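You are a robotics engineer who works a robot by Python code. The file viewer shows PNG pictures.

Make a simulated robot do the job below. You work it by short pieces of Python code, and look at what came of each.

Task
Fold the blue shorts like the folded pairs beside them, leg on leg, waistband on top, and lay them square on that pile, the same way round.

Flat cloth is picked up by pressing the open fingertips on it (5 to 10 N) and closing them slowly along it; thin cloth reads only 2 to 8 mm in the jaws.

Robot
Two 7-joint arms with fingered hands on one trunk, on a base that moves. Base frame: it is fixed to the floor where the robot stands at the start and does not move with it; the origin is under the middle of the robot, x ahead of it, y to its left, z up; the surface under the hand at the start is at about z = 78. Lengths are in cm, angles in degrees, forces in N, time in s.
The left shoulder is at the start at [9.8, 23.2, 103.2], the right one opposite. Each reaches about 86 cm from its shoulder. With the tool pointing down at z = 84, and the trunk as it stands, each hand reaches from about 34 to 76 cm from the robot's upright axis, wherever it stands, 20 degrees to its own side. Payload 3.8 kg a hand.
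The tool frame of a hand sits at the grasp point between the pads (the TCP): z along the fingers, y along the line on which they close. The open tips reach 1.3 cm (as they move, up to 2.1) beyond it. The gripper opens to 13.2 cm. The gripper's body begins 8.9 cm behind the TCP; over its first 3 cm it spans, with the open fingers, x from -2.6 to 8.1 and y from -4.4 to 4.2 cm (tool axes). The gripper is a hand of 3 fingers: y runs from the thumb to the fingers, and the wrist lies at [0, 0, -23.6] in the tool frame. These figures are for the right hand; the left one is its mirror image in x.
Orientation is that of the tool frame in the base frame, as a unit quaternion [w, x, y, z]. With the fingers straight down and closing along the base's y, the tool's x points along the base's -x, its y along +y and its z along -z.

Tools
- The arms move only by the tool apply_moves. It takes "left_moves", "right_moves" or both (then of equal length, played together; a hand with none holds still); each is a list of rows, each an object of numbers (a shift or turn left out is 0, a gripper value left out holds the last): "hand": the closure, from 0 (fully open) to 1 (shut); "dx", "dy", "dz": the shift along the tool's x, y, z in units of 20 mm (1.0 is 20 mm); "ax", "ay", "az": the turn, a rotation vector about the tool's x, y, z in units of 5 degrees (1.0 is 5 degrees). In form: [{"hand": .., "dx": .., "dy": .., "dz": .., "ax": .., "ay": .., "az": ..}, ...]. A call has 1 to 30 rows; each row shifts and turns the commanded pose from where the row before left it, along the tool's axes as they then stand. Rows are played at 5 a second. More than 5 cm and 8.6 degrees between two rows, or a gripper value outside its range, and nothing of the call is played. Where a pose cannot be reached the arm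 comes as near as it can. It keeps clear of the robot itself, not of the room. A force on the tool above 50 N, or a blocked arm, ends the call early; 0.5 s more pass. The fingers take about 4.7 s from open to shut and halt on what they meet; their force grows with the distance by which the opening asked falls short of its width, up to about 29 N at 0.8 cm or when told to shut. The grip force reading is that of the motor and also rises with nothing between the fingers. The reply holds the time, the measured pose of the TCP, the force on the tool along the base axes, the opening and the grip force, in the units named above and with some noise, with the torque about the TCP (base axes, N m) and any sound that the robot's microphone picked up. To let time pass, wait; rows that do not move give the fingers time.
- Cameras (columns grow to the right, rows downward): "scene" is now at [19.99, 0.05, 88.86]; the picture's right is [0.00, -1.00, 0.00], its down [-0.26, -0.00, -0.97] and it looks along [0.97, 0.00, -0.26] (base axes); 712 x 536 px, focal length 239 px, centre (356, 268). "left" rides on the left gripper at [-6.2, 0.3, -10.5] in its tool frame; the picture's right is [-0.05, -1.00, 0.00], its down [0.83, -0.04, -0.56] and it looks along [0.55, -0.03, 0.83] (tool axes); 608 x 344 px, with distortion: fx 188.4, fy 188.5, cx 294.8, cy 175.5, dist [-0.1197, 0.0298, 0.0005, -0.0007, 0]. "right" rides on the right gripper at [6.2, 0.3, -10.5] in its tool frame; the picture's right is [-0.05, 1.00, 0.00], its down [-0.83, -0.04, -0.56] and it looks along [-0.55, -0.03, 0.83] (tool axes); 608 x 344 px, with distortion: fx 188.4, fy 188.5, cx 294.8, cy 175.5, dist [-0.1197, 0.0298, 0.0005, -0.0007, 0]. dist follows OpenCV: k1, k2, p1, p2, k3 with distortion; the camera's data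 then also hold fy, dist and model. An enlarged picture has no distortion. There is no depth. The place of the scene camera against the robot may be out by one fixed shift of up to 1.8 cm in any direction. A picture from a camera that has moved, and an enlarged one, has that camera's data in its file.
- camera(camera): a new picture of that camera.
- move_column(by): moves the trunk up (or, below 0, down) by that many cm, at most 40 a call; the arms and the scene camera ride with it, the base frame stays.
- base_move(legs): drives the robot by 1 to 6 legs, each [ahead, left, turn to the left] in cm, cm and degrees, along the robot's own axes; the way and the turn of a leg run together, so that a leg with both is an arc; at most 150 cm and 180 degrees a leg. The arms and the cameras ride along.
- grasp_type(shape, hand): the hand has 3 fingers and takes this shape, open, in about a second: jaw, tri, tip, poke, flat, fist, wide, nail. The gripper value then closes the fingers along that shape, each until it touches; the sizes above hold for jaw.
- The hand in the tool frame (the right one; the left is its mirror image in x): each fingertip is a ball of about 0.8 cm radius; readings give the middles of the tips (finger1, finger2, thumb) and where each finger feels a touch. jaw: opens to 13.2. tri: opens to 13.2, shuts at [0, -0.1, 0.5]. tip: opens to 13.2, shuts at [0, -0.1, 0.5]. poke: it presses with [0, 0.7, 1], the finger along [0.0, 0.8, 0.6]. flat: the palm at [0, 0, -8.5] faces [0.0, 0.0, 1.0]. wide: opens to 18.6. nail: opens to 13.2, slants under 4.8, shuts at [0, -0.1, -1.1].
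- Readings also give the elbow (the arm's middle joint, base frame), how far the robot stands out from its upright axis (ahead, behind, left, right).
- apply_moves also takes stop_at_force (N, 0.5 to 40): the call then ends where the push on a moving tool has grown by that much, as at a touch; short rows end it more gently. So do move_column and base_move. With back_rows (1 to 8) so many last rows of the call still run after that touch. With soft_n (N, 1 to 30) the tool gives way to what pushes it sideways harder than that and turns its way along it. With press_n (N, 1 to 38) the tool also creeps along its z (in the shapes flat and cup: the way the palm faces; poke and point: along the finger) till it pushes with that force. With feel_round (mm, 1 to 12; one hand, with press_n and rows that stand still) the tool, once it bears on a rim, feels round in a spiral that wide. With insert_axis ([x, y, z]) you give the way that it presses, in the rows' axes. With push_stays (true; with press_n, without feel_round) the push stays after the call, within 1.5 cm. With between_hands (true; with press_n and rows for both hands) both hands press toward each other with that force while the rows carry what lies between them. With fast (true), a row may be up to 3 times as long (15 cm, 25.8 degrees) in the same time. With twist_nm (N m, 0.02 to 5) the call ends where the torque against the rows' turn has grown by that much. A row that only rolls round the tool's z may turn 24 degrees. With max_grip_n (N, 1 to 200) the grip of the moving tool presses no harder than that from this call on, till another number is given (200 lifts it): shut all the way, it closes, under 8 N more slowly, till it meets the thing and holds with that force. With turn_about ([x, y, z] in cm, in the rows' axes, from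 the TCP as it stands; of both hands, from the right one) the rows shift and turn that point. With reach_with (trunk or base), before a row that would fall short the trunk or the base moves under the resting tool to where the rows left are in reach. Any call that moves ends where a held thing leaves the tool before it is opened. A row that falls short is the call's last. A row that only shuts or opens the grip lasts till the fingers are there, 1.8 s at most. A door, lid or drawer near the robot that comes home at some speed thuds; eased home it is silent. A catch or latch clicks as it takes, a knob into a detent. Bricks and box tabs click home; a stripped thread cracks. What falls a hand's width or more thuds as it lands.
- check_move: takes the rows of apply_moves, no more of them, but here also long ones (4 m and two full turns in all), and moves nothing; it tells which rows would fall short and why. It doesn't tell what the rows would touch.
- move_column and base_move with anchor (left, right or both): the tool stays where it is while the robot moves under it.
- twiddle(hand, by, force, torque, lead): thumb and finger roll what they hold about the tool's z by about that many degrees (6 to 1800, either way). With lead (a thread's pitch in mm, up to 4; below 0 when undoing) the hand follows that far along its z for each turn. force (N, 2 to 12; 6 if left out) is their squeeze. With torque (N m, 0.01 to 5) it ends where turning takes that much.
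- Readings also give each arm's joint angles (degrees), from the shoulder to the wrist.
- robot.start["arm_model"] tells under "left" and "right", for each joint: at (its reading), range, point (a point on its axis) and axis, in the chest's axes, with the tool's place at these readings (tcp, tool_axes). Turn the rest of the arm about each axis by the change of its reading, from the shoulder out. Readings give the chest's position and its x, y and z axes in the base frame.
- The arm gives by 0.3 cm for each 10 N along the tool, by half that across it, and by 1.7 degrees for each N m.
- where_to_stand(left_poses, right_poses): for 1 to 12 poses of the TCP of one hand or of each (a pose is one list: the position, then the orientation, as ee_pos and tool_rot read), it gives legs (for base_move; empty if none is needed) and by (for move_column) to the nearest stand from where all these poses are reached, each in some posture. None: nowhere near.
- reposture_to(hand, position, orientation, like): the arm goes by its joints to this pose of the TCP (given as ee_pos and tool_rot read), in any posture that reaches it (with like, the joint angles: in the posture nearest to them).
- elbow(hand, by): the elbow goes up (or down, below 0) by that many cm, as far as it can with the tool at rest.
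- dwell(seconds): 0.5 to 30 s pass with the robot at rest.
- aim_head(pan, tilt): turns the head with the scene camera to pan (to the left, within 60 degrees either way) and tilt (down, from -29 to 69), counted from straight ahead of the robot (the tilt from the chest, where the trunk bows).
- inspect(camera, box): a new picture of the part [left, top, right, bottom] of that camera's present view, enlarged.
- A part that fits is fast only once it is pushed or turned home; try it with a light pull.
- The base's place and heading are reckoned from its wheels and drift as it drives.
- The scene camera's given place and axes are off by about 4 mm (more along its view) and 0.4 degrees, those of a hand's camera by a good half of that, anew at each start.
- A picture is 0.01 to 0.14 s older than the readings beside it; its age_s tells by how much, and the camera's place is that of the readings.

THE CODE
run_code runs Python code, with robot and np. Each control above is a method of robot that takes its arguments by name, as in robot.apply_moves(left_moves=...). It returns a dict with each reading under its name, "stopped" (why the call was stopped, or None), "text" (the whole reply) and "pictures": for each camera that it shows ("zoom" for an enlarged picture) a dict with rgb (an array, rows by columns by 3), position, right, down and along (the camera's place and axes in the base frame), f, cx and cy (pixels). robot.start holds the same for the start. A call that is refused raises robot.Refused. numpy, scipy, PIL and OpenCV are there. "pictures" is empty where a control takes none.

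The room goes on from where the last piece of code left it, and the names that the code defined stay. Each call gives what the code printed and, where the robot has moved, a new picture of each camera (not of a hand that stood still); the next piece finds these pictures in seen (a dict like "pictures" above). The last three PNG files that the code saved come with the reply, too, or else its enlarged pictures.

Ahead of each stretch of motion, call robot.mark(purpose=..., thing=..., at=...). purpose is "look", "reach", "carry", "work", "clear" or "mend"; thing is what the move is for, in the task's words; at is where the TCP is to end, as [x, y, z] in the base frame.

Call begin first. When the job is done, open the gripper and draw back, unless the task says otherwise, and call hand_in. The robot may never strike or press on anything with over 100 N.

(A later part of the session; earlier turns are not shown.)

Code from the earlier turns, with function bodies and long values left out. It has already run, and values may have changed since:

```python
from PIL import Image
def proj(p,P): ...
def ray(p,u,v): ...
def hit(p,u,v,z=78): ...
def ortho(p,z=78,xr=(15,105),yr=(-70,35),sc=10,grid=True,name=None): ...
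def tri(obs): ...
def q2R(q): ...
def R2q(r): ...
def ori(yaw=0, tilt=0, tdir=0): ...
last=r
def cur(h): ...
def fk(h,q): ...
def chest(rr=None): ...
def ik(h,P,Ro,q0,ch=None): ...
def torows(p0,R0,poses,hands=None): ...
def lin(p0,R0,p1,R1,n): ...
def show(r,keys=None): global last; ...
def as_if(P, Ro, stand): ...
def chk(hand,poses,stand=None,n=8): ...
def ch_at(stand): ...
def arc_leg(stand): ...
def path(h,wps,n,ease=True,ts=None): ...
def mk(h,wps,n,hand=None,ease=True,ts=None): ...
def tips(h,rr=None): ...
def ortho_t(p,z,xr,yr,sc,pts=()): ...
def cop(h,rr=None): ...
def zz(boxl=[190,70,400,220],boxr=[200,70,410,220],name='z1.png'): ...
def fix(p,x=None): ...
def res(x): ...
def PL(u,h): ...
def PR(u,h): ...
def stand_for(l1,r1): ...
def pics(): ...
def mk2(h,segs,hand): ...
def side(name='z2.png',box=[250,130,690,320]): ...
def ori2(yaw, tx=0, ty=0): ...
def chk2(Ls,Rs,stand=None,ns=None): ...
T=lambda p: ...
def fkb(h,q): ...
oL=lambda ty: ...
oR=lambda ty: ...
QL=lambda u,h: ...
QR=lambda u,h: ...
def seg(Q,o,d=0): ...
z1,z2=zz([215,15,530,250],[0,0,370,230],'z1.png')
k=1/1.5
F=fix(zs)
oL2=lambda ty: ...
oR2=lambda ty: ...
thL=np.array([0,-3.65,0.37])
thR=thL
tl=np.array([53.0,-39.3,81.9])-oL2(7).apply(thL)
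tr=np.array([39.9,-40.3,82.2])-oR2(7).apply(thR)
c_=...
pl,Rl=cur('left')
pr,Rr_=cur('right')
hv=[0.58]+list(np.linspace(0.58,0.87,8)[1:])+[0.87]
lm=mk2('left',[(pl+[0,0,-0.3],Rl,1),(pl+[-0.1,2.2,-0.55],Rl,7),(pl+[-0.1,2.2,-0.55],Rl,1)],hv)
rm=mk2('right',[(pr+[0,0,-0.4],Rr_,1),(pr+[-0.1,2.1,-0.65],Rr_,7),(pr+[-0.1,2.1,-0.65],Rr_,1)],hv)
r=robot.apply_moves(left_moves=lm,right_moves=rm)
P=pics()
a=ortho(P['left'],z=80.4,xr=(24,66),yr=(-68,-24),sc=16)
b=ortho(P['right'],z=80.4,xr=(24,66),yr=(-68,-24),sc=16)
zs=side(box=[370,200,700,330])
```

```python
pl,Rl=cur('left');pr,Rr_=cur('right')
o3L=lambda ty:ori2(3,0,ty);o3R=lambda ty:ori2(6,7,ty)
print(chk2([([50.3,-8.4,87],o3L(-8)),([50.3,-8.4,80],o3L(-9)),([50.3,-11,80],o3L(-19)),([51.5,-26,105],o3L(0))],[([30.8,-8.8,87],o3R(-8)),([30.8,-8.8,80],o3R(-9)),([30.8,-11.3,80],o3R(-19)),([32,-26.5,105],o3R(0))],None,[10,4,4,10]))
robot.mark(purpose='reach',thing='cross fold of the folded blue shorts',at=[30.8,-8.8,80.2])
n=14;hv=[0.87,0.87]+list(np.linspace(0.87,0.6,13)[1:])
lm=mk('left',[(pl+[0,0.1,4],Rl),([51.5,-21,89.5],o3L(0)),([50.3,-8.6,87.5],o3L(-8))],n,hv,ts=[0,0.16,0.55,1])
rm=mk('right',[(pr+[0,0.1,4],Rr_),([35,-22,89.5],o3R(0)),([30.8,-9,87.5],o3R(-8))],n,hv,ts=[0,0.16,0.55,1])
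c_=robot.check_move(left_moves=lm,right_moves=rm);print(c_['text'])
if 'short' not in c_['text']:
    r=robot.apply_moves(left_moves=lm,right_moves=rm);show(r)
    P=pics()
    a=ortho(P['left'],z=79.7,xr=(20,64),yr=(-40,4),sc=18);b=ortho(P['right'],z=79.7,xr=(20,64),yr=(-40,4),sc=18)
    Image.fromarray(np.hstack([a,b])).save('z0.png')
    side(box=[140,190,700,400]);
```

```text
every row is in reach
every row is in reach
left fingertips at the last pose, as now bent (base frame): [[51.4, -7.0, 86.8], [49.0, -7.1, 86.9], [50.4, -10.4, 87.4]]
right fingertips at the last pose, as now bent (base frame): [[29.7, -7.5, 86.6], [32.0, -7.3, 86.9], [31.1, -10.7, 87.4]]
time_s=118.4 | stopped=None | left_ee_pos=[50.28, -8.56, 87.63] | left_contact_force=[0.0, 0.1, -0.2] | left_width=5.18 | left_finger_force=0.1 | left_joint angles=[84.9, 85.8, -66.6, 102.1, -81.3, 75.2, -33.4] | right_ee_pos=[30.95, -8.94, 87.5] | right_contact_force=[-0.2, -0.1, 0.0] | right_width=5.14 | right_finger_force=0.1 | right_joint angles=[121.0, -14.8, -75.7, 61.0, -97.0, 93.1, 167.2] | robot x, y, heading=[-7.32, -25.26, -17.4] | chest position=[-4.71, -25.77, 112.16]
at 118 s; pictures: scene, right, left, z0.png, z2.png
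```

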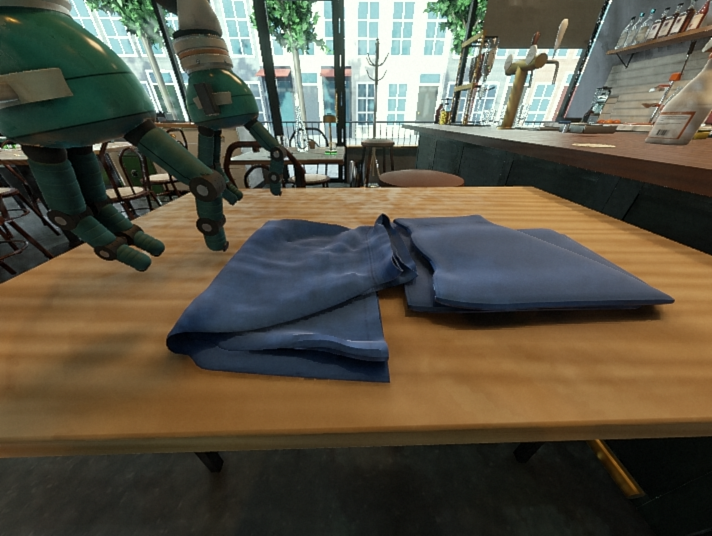

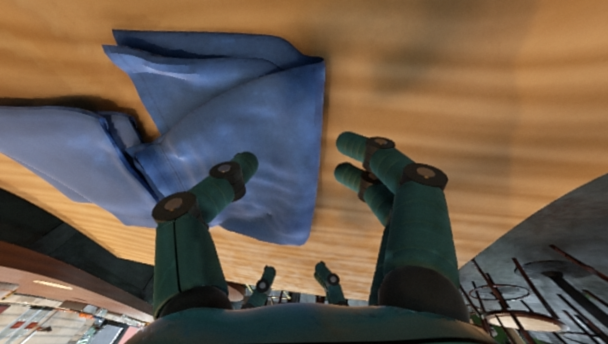

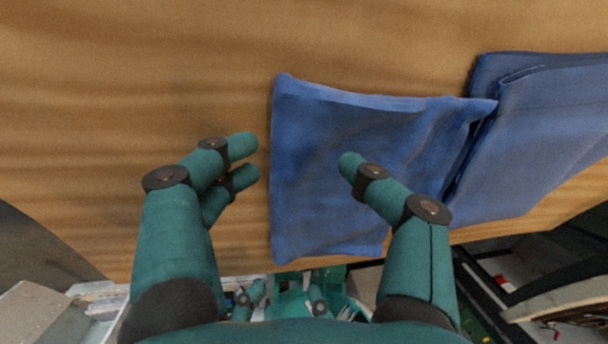

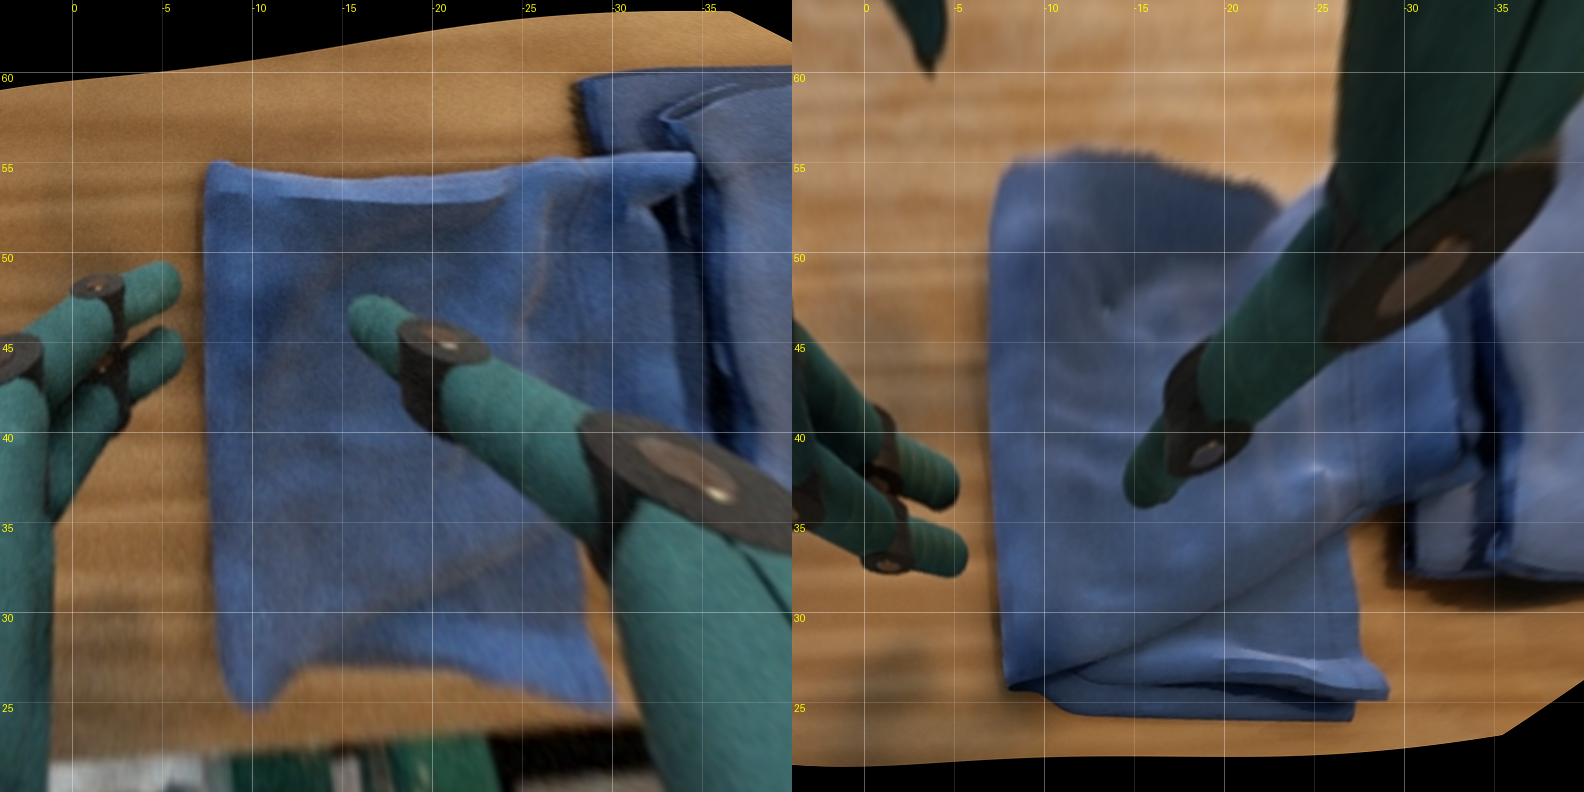

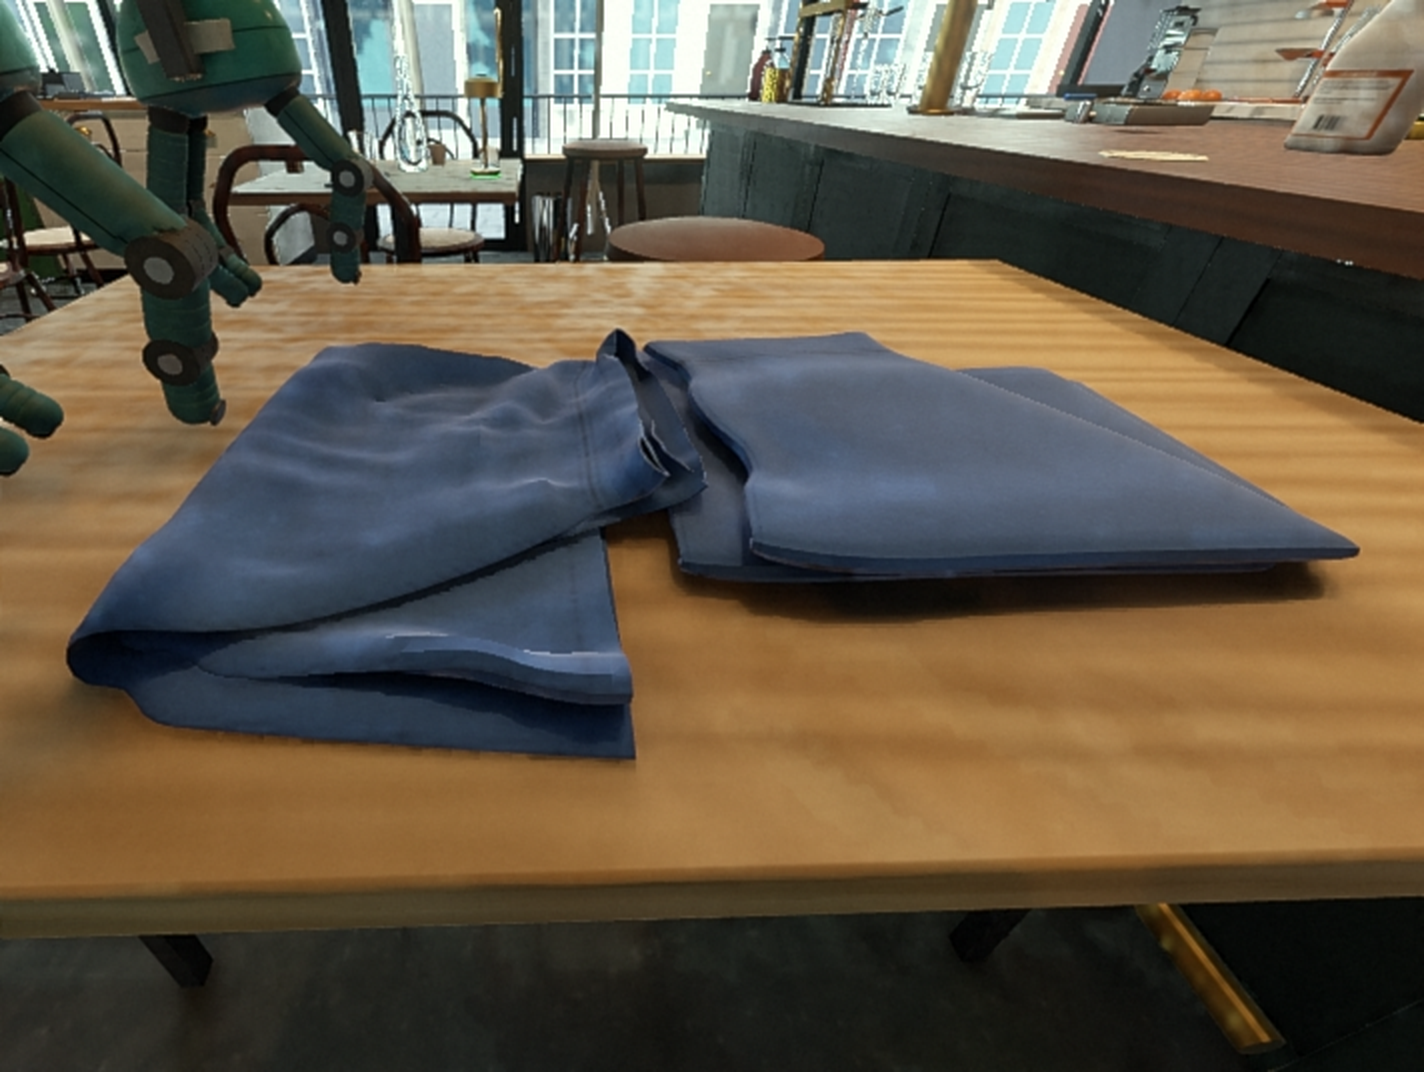

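```python
P=pics()
from PIL import Image
for k in P: 
    print(k, P[k]['position'], P[k]['rgb'].shape)
print(cur('left'),cur('right'))
import inspect as _i
Image.fromarray(P['scene']['rgb']).save('s.png')
Image.fromarray(P['left']['rgb']).save('l.png')
Image.fromarray(P['right']['rgb']).save('r.png')
```

```text
left [56.54 -6.51 97.97] (344, 608, 3)
right [23.53 -7.86 97.01] (344, 608, 3)
scene [ 13.07 -27.61  96.79] (536, 712, 3)
(array([50.28, -8.56, 87.63]), Rotation.from_matrix(array([[-1.  , -0.05, -0.  ],
                            [-0.05,  0.99, -0.14],
                            [ 0.01, -0.14, -0.99]]))) (array([30.95, -8.94, 87.5 ]), Rotation.from_matrix(array([[-0.99, -0.09,  0.12],
                            [-0.11,  0.98, -0.14],
                            [-0.11, -0.15, -0.98]])))
at 118 s; pictures: s.png, l.png, r.png
```

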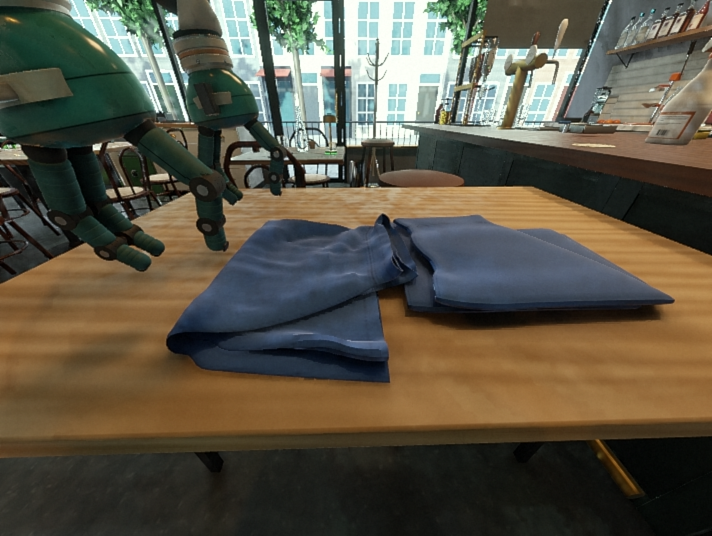

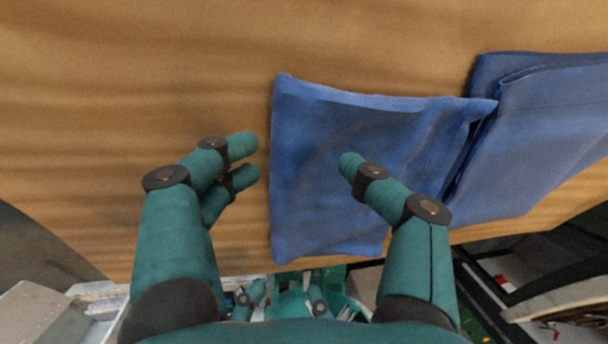

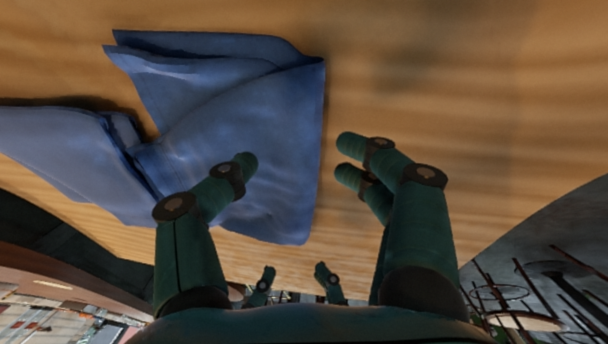

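```python
S=fix(P['scene'])
a=ortho(S,80.5,(15,70),(-70,5),14)
Image.fromarray(a).save('o1.png')
b=ortho(P['left'],80,(15,70),(-70,5),9); c=ortho(P['right'],80,(15,70),(-70,5),9)
Image.fromarray(np.hstack([b,c])).save('o2.png')
z=side('z2.png',[140,170,700,400])
print(tips('left'),tips('right'))
print(last.keys())
```

```text
[[ 51.31  -5.18  86.63]
 [ 49.    -5.3   86.67]
 [ 50.4  -12.02  87.65]] [[ 29.5   -5.84  86.22]
 [ 31.86  -5.46  86.59]
 [ 31.34 -12.38  87.63]]
dict_keys(['stopped', 'text', 'time_s', 'left_ee_pos', 'left_tool_rot', 'left_contact_force', 'left_torque', 'left_width', 'left_finger_force', 'left_shape', 'left_fingertips', 'left_joint angles', 'left_elbow', 'right_ee_pos', 'right_tool_rot', 'right_contact_force', 'right_torque', 'right_width', 'right_finger_force', 'right_shape', 'right_fingertips', 'right_joint angles', 'right_elbow', "left joints allow a turn about the tool's z of", "right joints allow a turn about the tool's z of", 'trunk travel left (down, up)', 'robot x, y, heading', 'stands out', 'chest position', 'chest axes', 'head pan, tilt', 'pictures'])
at 118 s; pictures: o1.png, o2.png, z2.png
```

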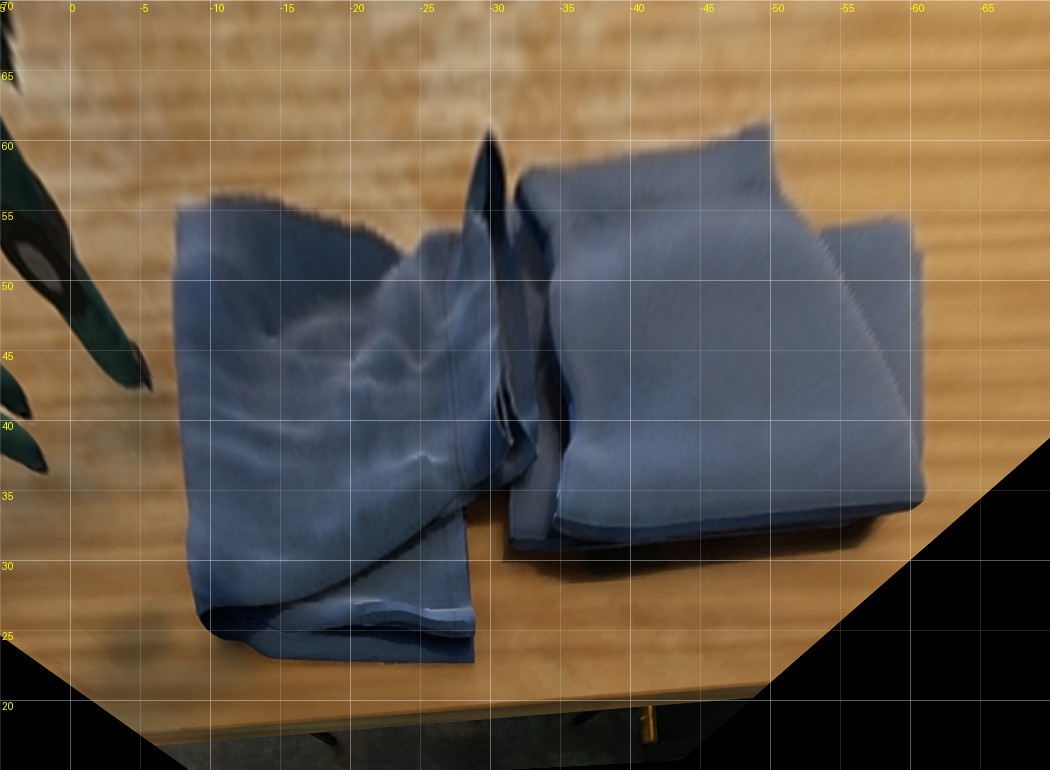

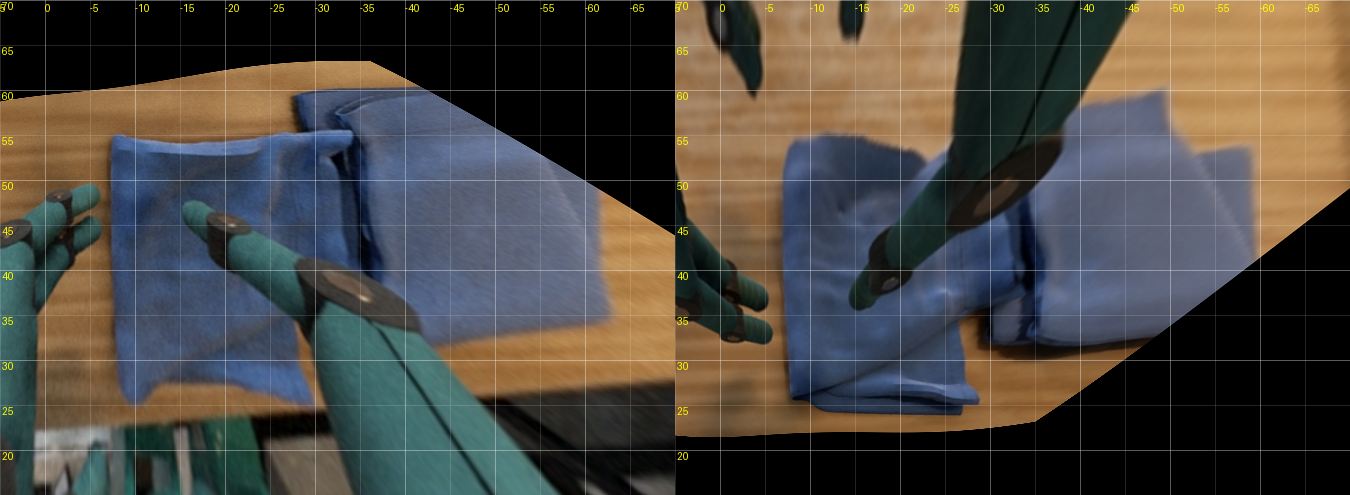

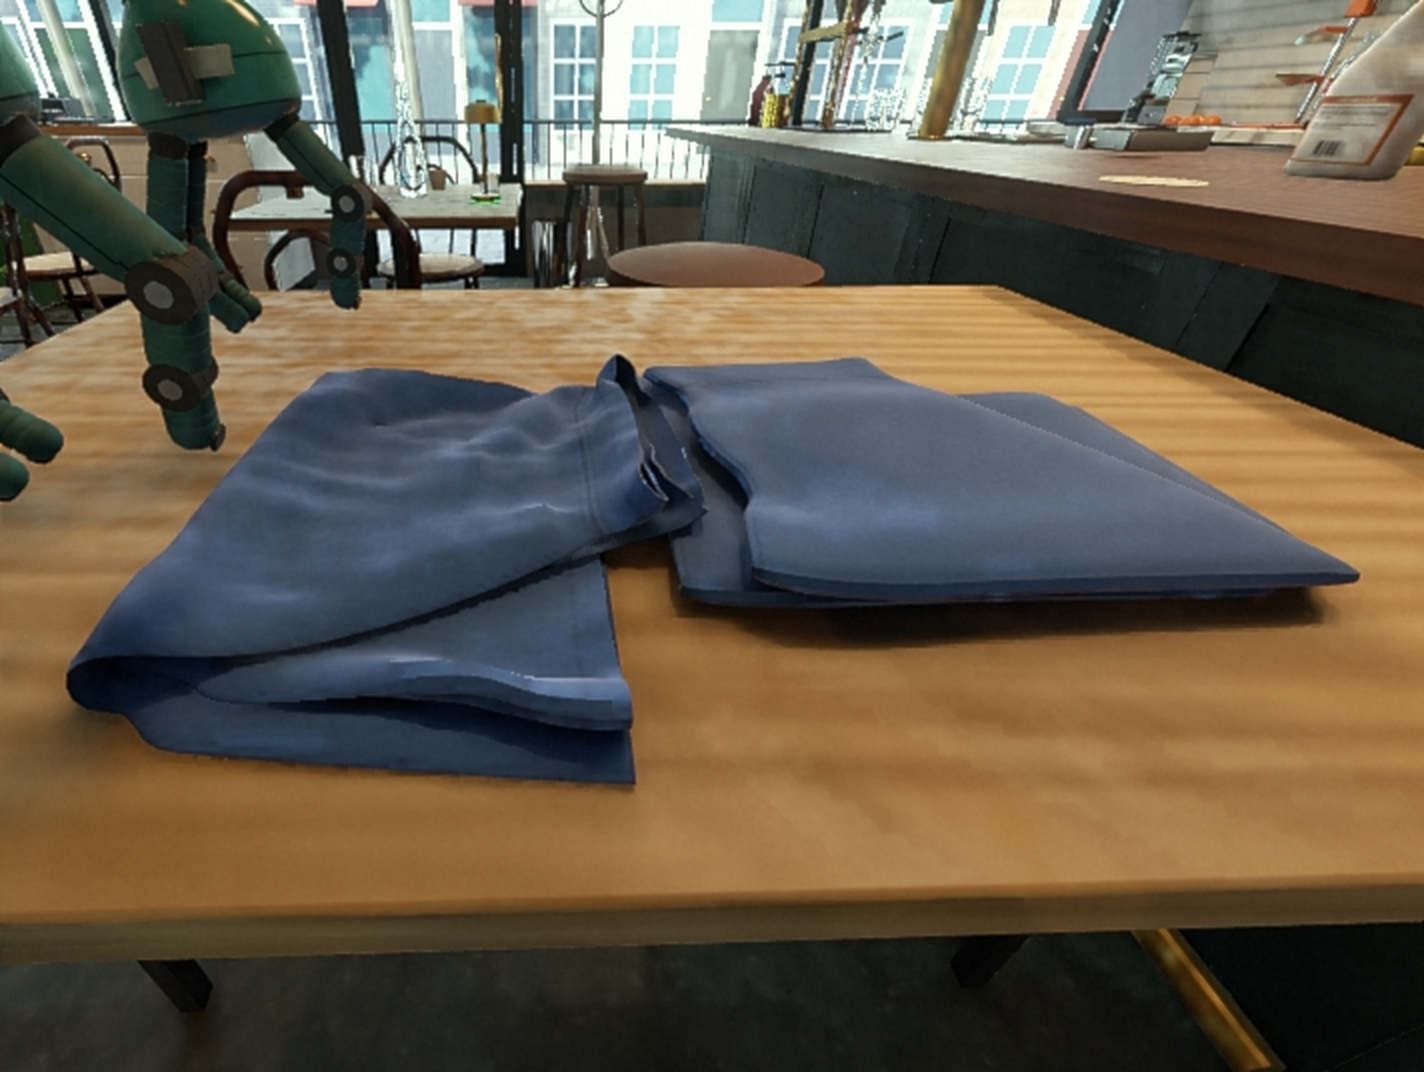

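```python
robot.mark(purpose="reach",thing="folded blue shorts, at the cross fold",at=[30.8,-9.8,80.1])
L=mk('left',[((50.3,-9.5,80.8),o3L(-9))],6,0.6)
Rr=mk('right',[((30.8,-9.75,80.9),o3R(-9))],6,0.6)
r=robot.apply_moves(left_moves=L,right_moves=Rr);show(r)
print(tips('left'),tips('right'))
z1,z2=zz([170,70,430,230],[200,70,460,230]);side('z2.png',[100,150,500,400])
```

```text
time_s=120.1 | stopped=None | left_ee_pos=[50.28, -9.43, 80.76] | left_contact_force=[0.0, 0.6, 0.0] | left_width=5.18 | left_finger_force=0.0 | left_joint angles=[80.5, 81.5, -71.1, 100.0, -85.6, 66.7, -33.2] | right_ee_pos=[30.81, -9.67, 80.82] | right_contact_force=[0.0, -0.2, 0.0] | right_width=5.14 | right_finger_force=0.0 | right_joint angles=[114.5, -16.6, -82.5, 59.7, -100.4, 88.2, 167.2] | robot x, y, heading=[-7.32, -25.26, -17.4] | chest position=[-4.7, -25.76, 112.14]
[[ 51.31  -6.06  79.7 ]
 [ 49.    -6.19  79.74]
 [ 50.4  -12.89  80.84]] [[ 29.35  -6.59  79.5 ]
 [ 31.71  -6.2   79.87]
 [ 31.21 -13.11  80.99]]
at 120 s; pictures: scene, right, left, z1.png, z2.png
```

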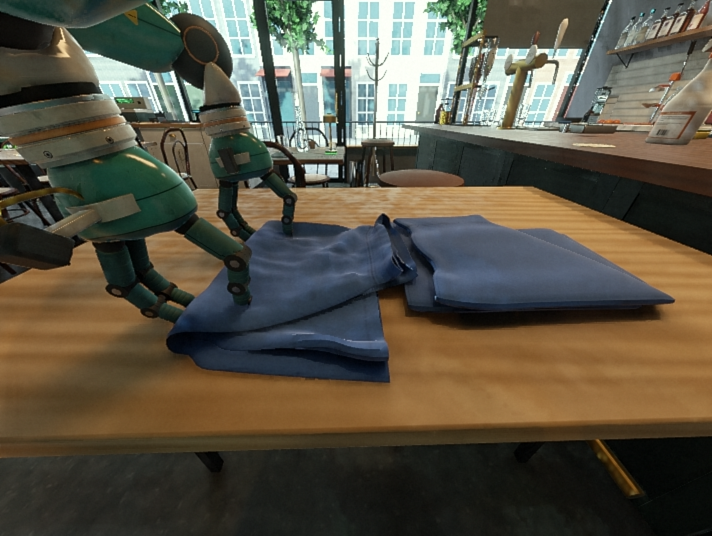

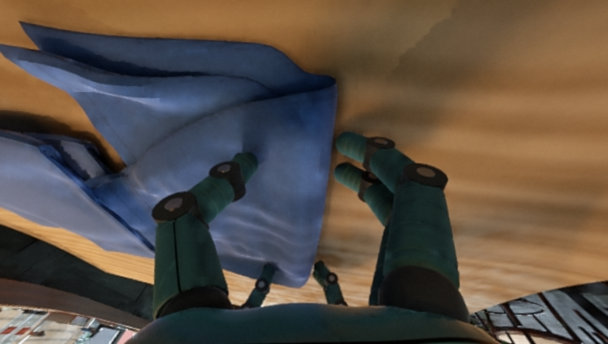

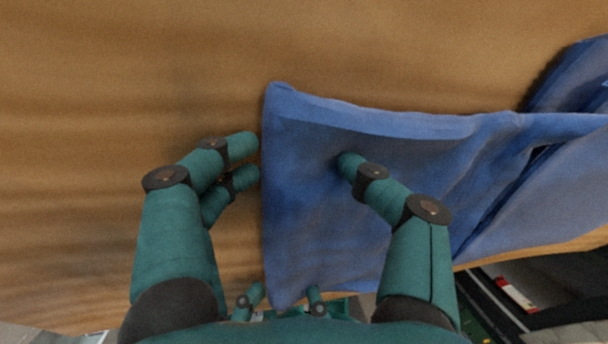

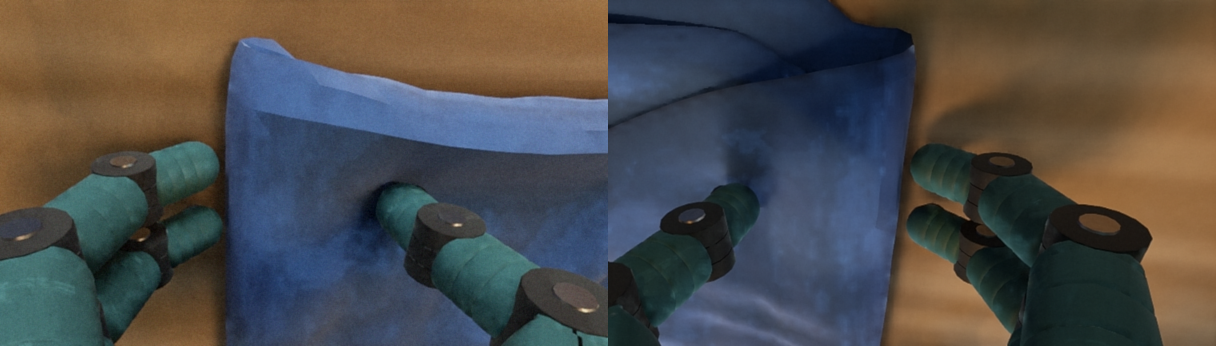

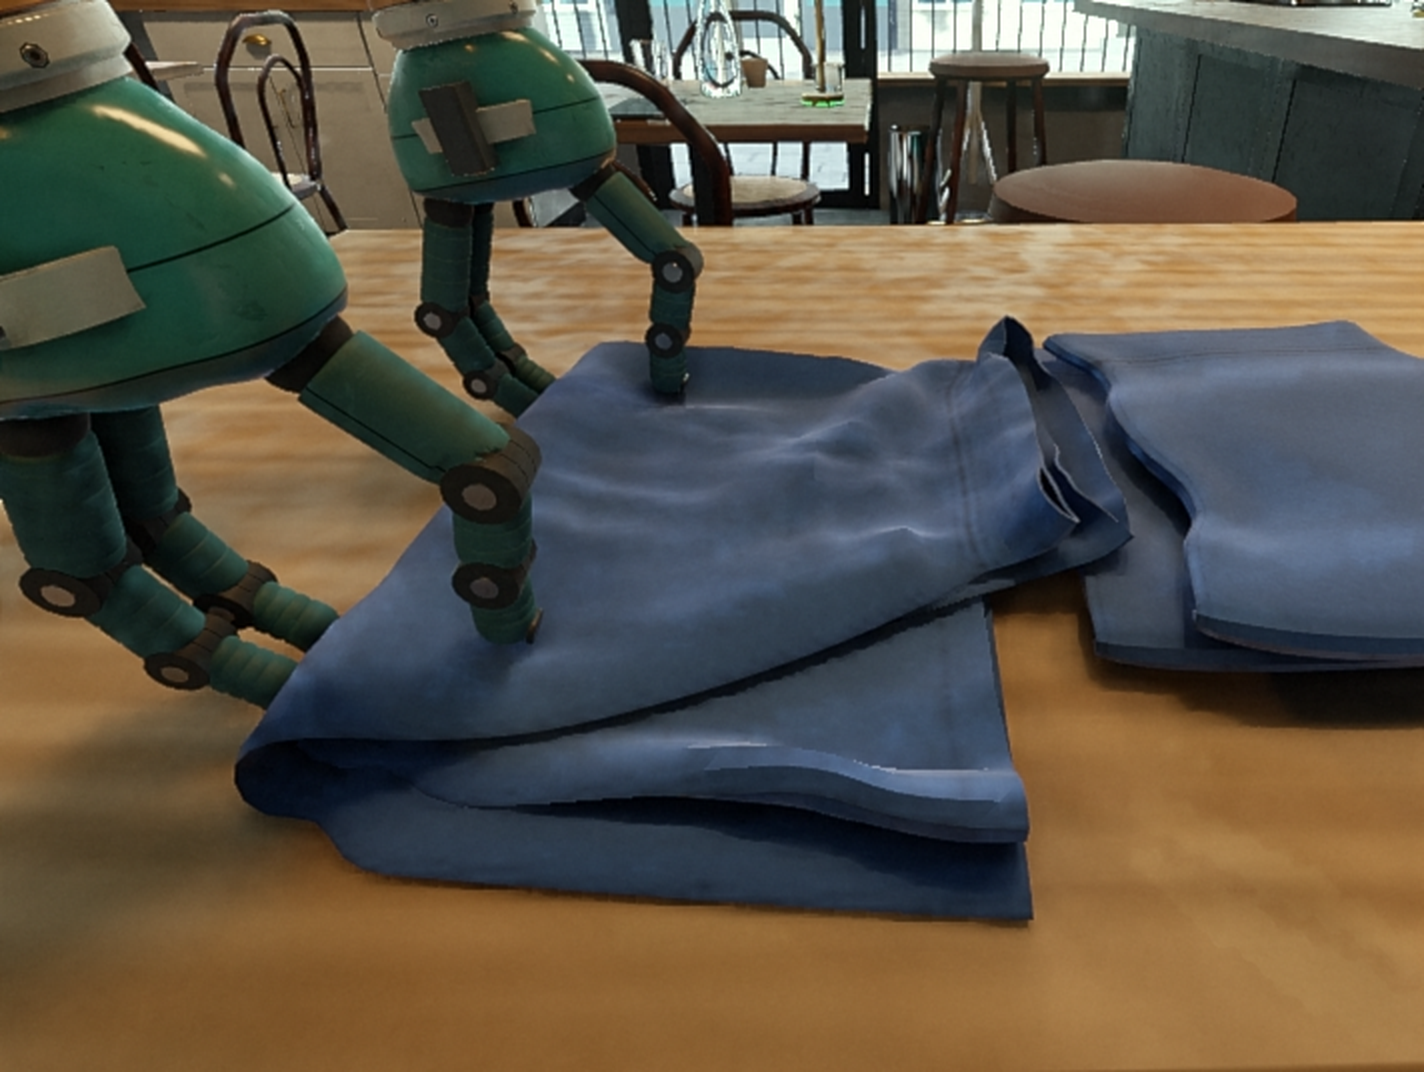

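```python
L=mk2('left',[((50.3,-9.5,80.25),o3L(-8.5),2),((50.3,-9.5,80.25),o3L(-8.5),3)],[0.6]*5)
Rr=mk2('right',[((30.8,-9.7,80.35),o3R(-7),2),((30.8,-9.7,80.35),o3R(-7),3)],[0.6]*5)
r=robot.apply_moves(left_moves=L,right_moves=Rr,press_n=6);show(r)
print(r['text'])
print(tips('left'),tips('right'))
print(r['left_torque'],r['right_torque'])
z1,z2=zz([170,70,430,230],[200,70,460,230]);side('z2.png',[100,150,500,400])
```

```text
time_s=121.6 | stopped=None | left_ee_pos=[50.33, -9.59, 80.03] | left_contact_force=[-1.0, 1.4, 7.5] | left_width=5.25 | left_finger_force=0.0 | left_joint angles=[80.3, 80.4, -71.5, 99.5, -87.0, 66.7, -32.4] | right_ee_pos=[30.78, -9.77, 80.1] | right_contact_force=[0.9, 0.7, 6.1] | right_width=5.18 | right_finger_force=0.0 | right_joint angles=[113.0, -15.2, -83.0, 61.8, -101.1, 86.2, 168.1] | robot x, y, heading=[-7.32, -25.26, -17.4] | chest position=[-4.79, -25.77, 112.15]
time_s: 121.6
left_ee_pos: [50.33, -9.59, 80.03]
left_tool_rot: [0.0, -0.027, 0.997, -0.071]
left_contact_force: [-1.0, 1.4, 7.5]
left_mean force: [-1.23, 1.8, 7.97]
left_torque: [0.17, 0.01, 0.04]
left_width: 5.25
left_finger_force: 0.0
left_shape: jaw
left_fingertips: [[-1.21, 3.43, 0.52], [1.1, 3.42, 0.5], [-0.02, -3.53, 0.32]]
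left_touch: [[-1.24, 3.43, 1.47], [1.07, 3.41, 1.39], -]
left_joint angles: [80.3, 80.4, -71.5, 99.5, -87.0, 66.7, -32.4]
left_elbow: [32.0, 15.79, 111.9]
right_ee_pos: [30.78, -9.77, 80.1]
right_tool_rot: [0.057, -0.05, 0.995, -0.062]
right_contact_force: [0.9, 0.7, 6.1]
right_mean force: [0.95, 0.91, 5.67]
right_torque: [0.15, 0.07, -0.03]
right_width: 5.18
right_finger_force: 0.0
right_shape: jaw
right_fingertips: [[1.21, 3.42, 0.46], [-1.18, 3.48, 0.51], [-0.03, -3.44, 0.41]]
right_touch: [[1.54, 3.38, 1.44], -, -]
right_joint angles: [113.0, -15.2, -83.0, 61.8, -101.1, 86.2, 168.1]
right_elbow: [21.49, -35.68, 108.62]
left joints allow a turn about the tool's z of: [140.0, -200.0]
right joints allow a turn about the tool's z of: [0.0, -340.0]
trunk travel left (down, up): [-41.9, 6.3]
robot x, y, heading: [-7.32, -25.26, -17.4]
stands out: [58.0, 28.0, 58.0, 32.0]
chest position: [-4.79, -25.77, 112.15]
chest axes: [[0.8896, -0.2823, -0.359], [0.3026, 0.9531, 0.0004], [0.3421, -0.109, 0.9333]]
head pan, tilt: [20.0, 32.1]
[[ 51.36  -6.21  79.02]
 [ 49.05  -6.34  79.05]
 [ 50.54 -13.12  80.21]] [[ 29.32  -6.58  79.08]
 [ 31.69  -6.27  79.27]
 [ 31.18 -13.21  80.14]]
[0.17, 0.01, 0.04] [0.15, 0.07, -0.03]
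at 122 s; pictures: scene, right, left, z1.png, z2.png
```

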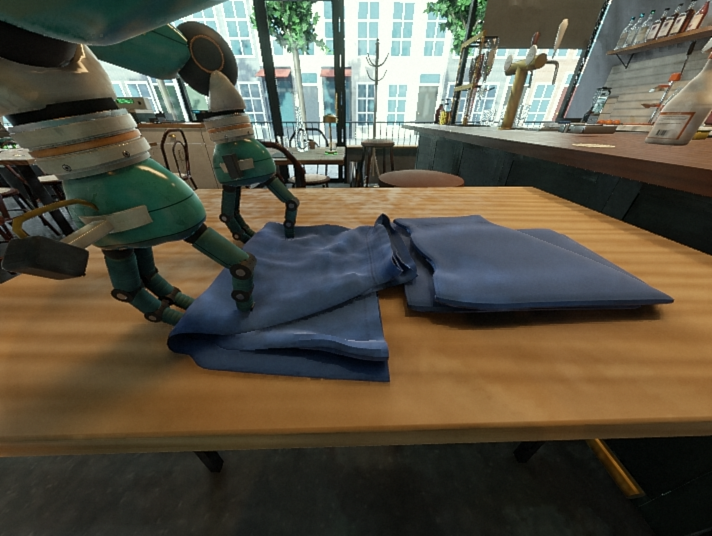

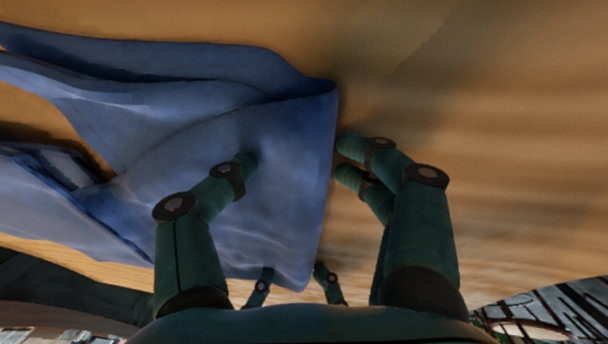

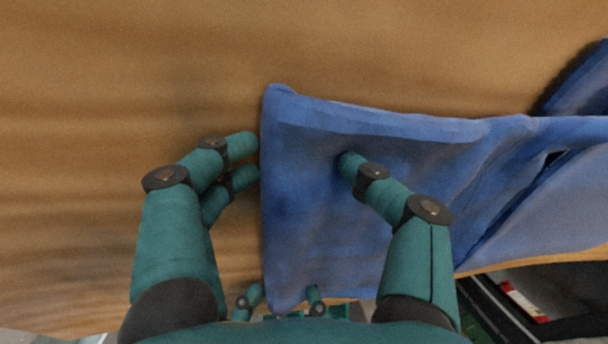

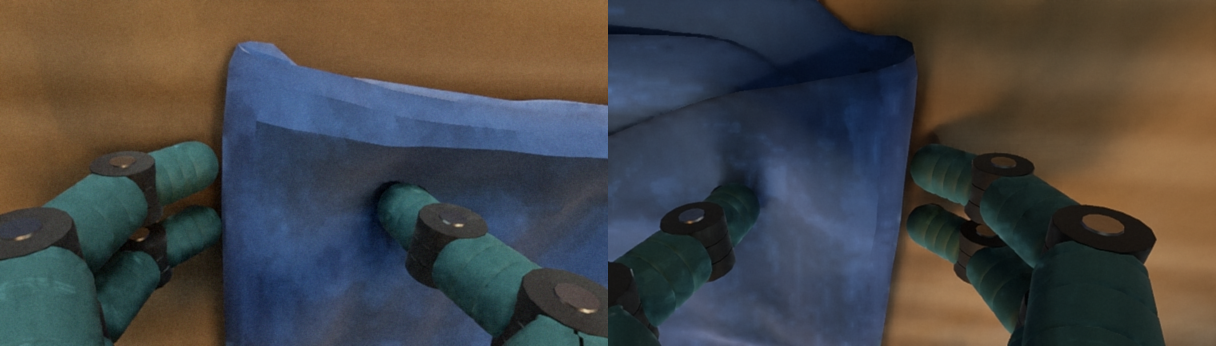

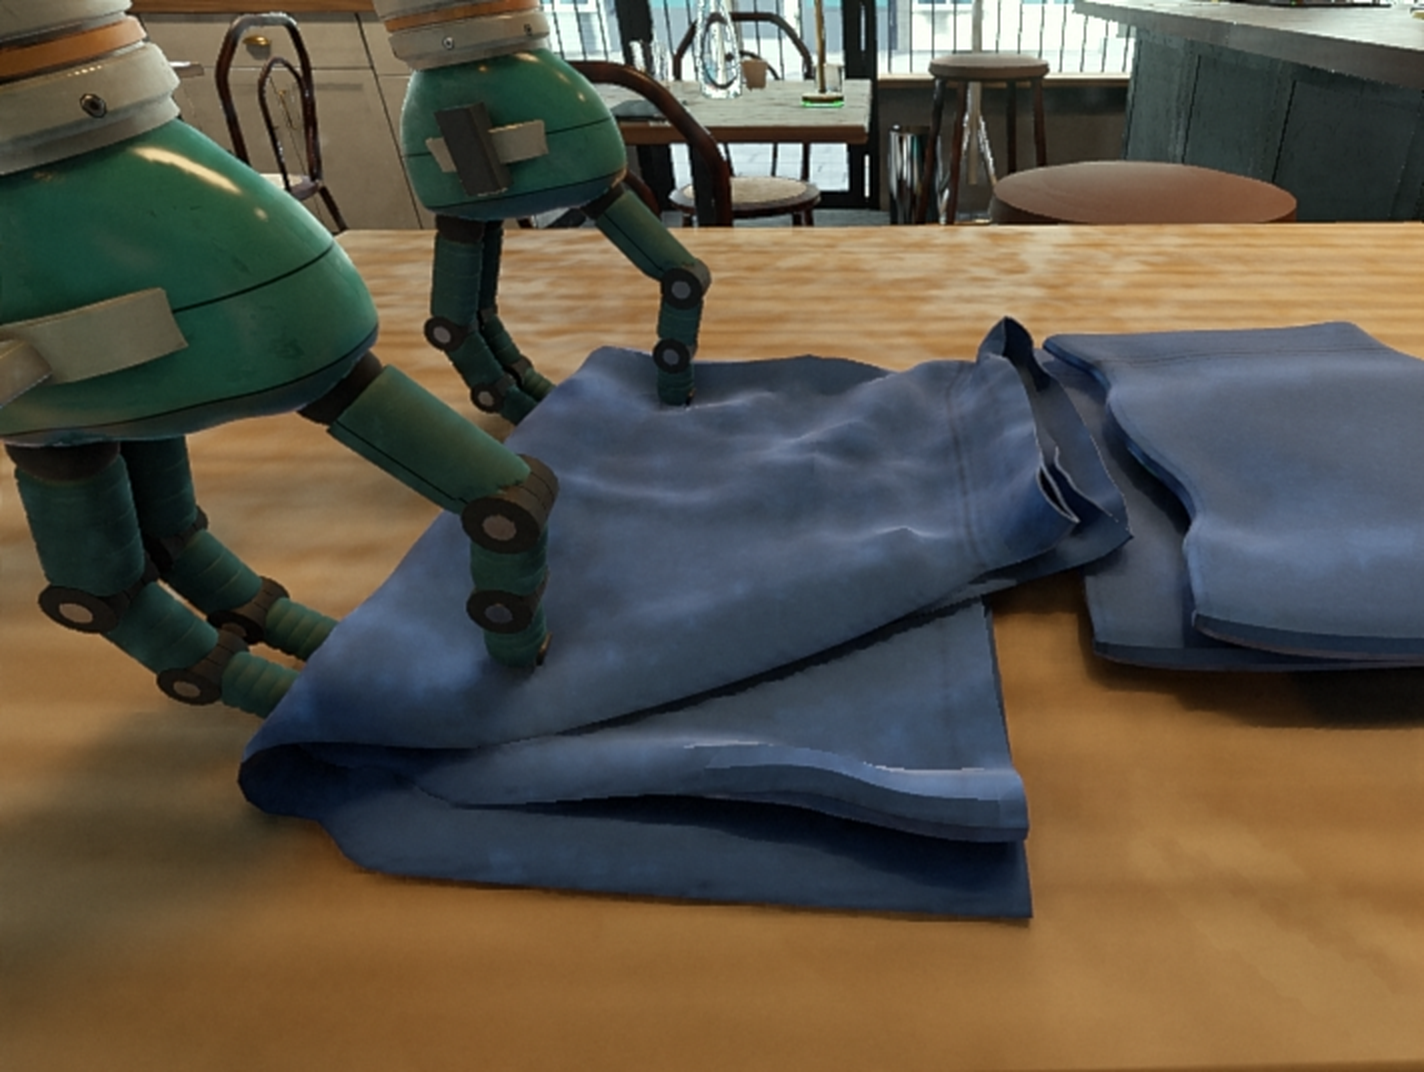

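```python
def pinch_pose(h,c,ty,thumb_xy,zf):
    Ro=(o3L if h=='left' else o3R)(ty)
    yf=7.4-6.6*c; yt=-7.5+6.6*c
    f=Ro.apply([[1.2,yf,0.5],[-1.2,yf,0.5]]); t=Ro.apply([0,yt,0.4])
    return np.array([thumb_xy[0]-t[0],thumb_xy[1]-t[1],zf-f[:,2].min()]),Ro
TL=tips('left')[2][:2].copy();TR=tips('right')[2][:2].copy()
def pinch_rows(cs,tysL,tysR,zfL,zfR):
    out={}
    for h,T,tys,zf in (('left',TL,tysL,zfL),('right',TR,tysR,zfR)):
        p0,R0=cur(h)
        pp=[pinch_pose(h,c,ty,T,zf) for c,ty in zip(cs,tys)]
        out[h+'_moves']=torows(p0,R0,pp,list(cs))
        print(h,np.round(pp[-1][0],2))
    return out
robot.mark(purpose="reach",thing="folded blue shorts, pinch the cross fold",at=[30.9,-11.7,80.0])
cs=[0.635,0.67,0.705,0.74,0.775,0.81]
mv=pinch_rows(cs,[-9,-9.6,-10.3,-11.2,-12.2,-13.4],[-7.5,-8.2,-9,-9.8,-10.8,-12],79.02,79.08)
r=robot.apply_moves(**mv,press_n=6,max_grip_n=16);show(r)
print(tips('left'),tips('right'))
print(r['left_torque'],r['right_torque'],r.get('left_touch'),r.get('right_touch'))
z1,z2=zz([170,70,430,230],[200,70,460,230]);side('z2.png',[100,150,500,400])
```

```text
left [ 50.43 -10.94  80.  ]
right [ 30.93 -11.04  80.13]
time_s=123.3 | stopped=None | left_ee_pos=[50.42, -10.85, 79.82] | left_contact_force=[-1.1, 2.7, 5.1] | left_width=2.13 | left_finger_force=1.3 | left_joint angles=[78.0, 80.7, -69.8, 98.9, -83.7, 62.4, -35.2] | right_ee_pos=[30.99, -10.96, 79.76] | right_contact_force=[0.7, 3.0, 6.7] | right_width=2.52 | right_finger_force=1.9 | right_joint angles=[113.9, -17.3, -84.5, 58.3, -100.4, 89.4, 166.2] | robot x, y, heading=[-7.32, -25.26, -17.4] | chest position=[-4.78, -25.73, 112.15]
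[[ 51.53  -9.26  78.94]
 [ 49.07  -9.32  78.92]
 [ 50.6  -12.69  79.9 ]] [[ 29.71  -9.41  79.  ]
 [ 31.97  -9.1   78.97]
 [ 31.1  -12.78  79.93]]
[-0.06, -0.07, 0.03] [0.1, 0.04, -0.03] [[-1.49, 1.62, 1.44], None, None] [[1.53, 1.66, 1.23], None, None]
at 123 s; pictures: scene, right, left, z1.png, z2.png
```

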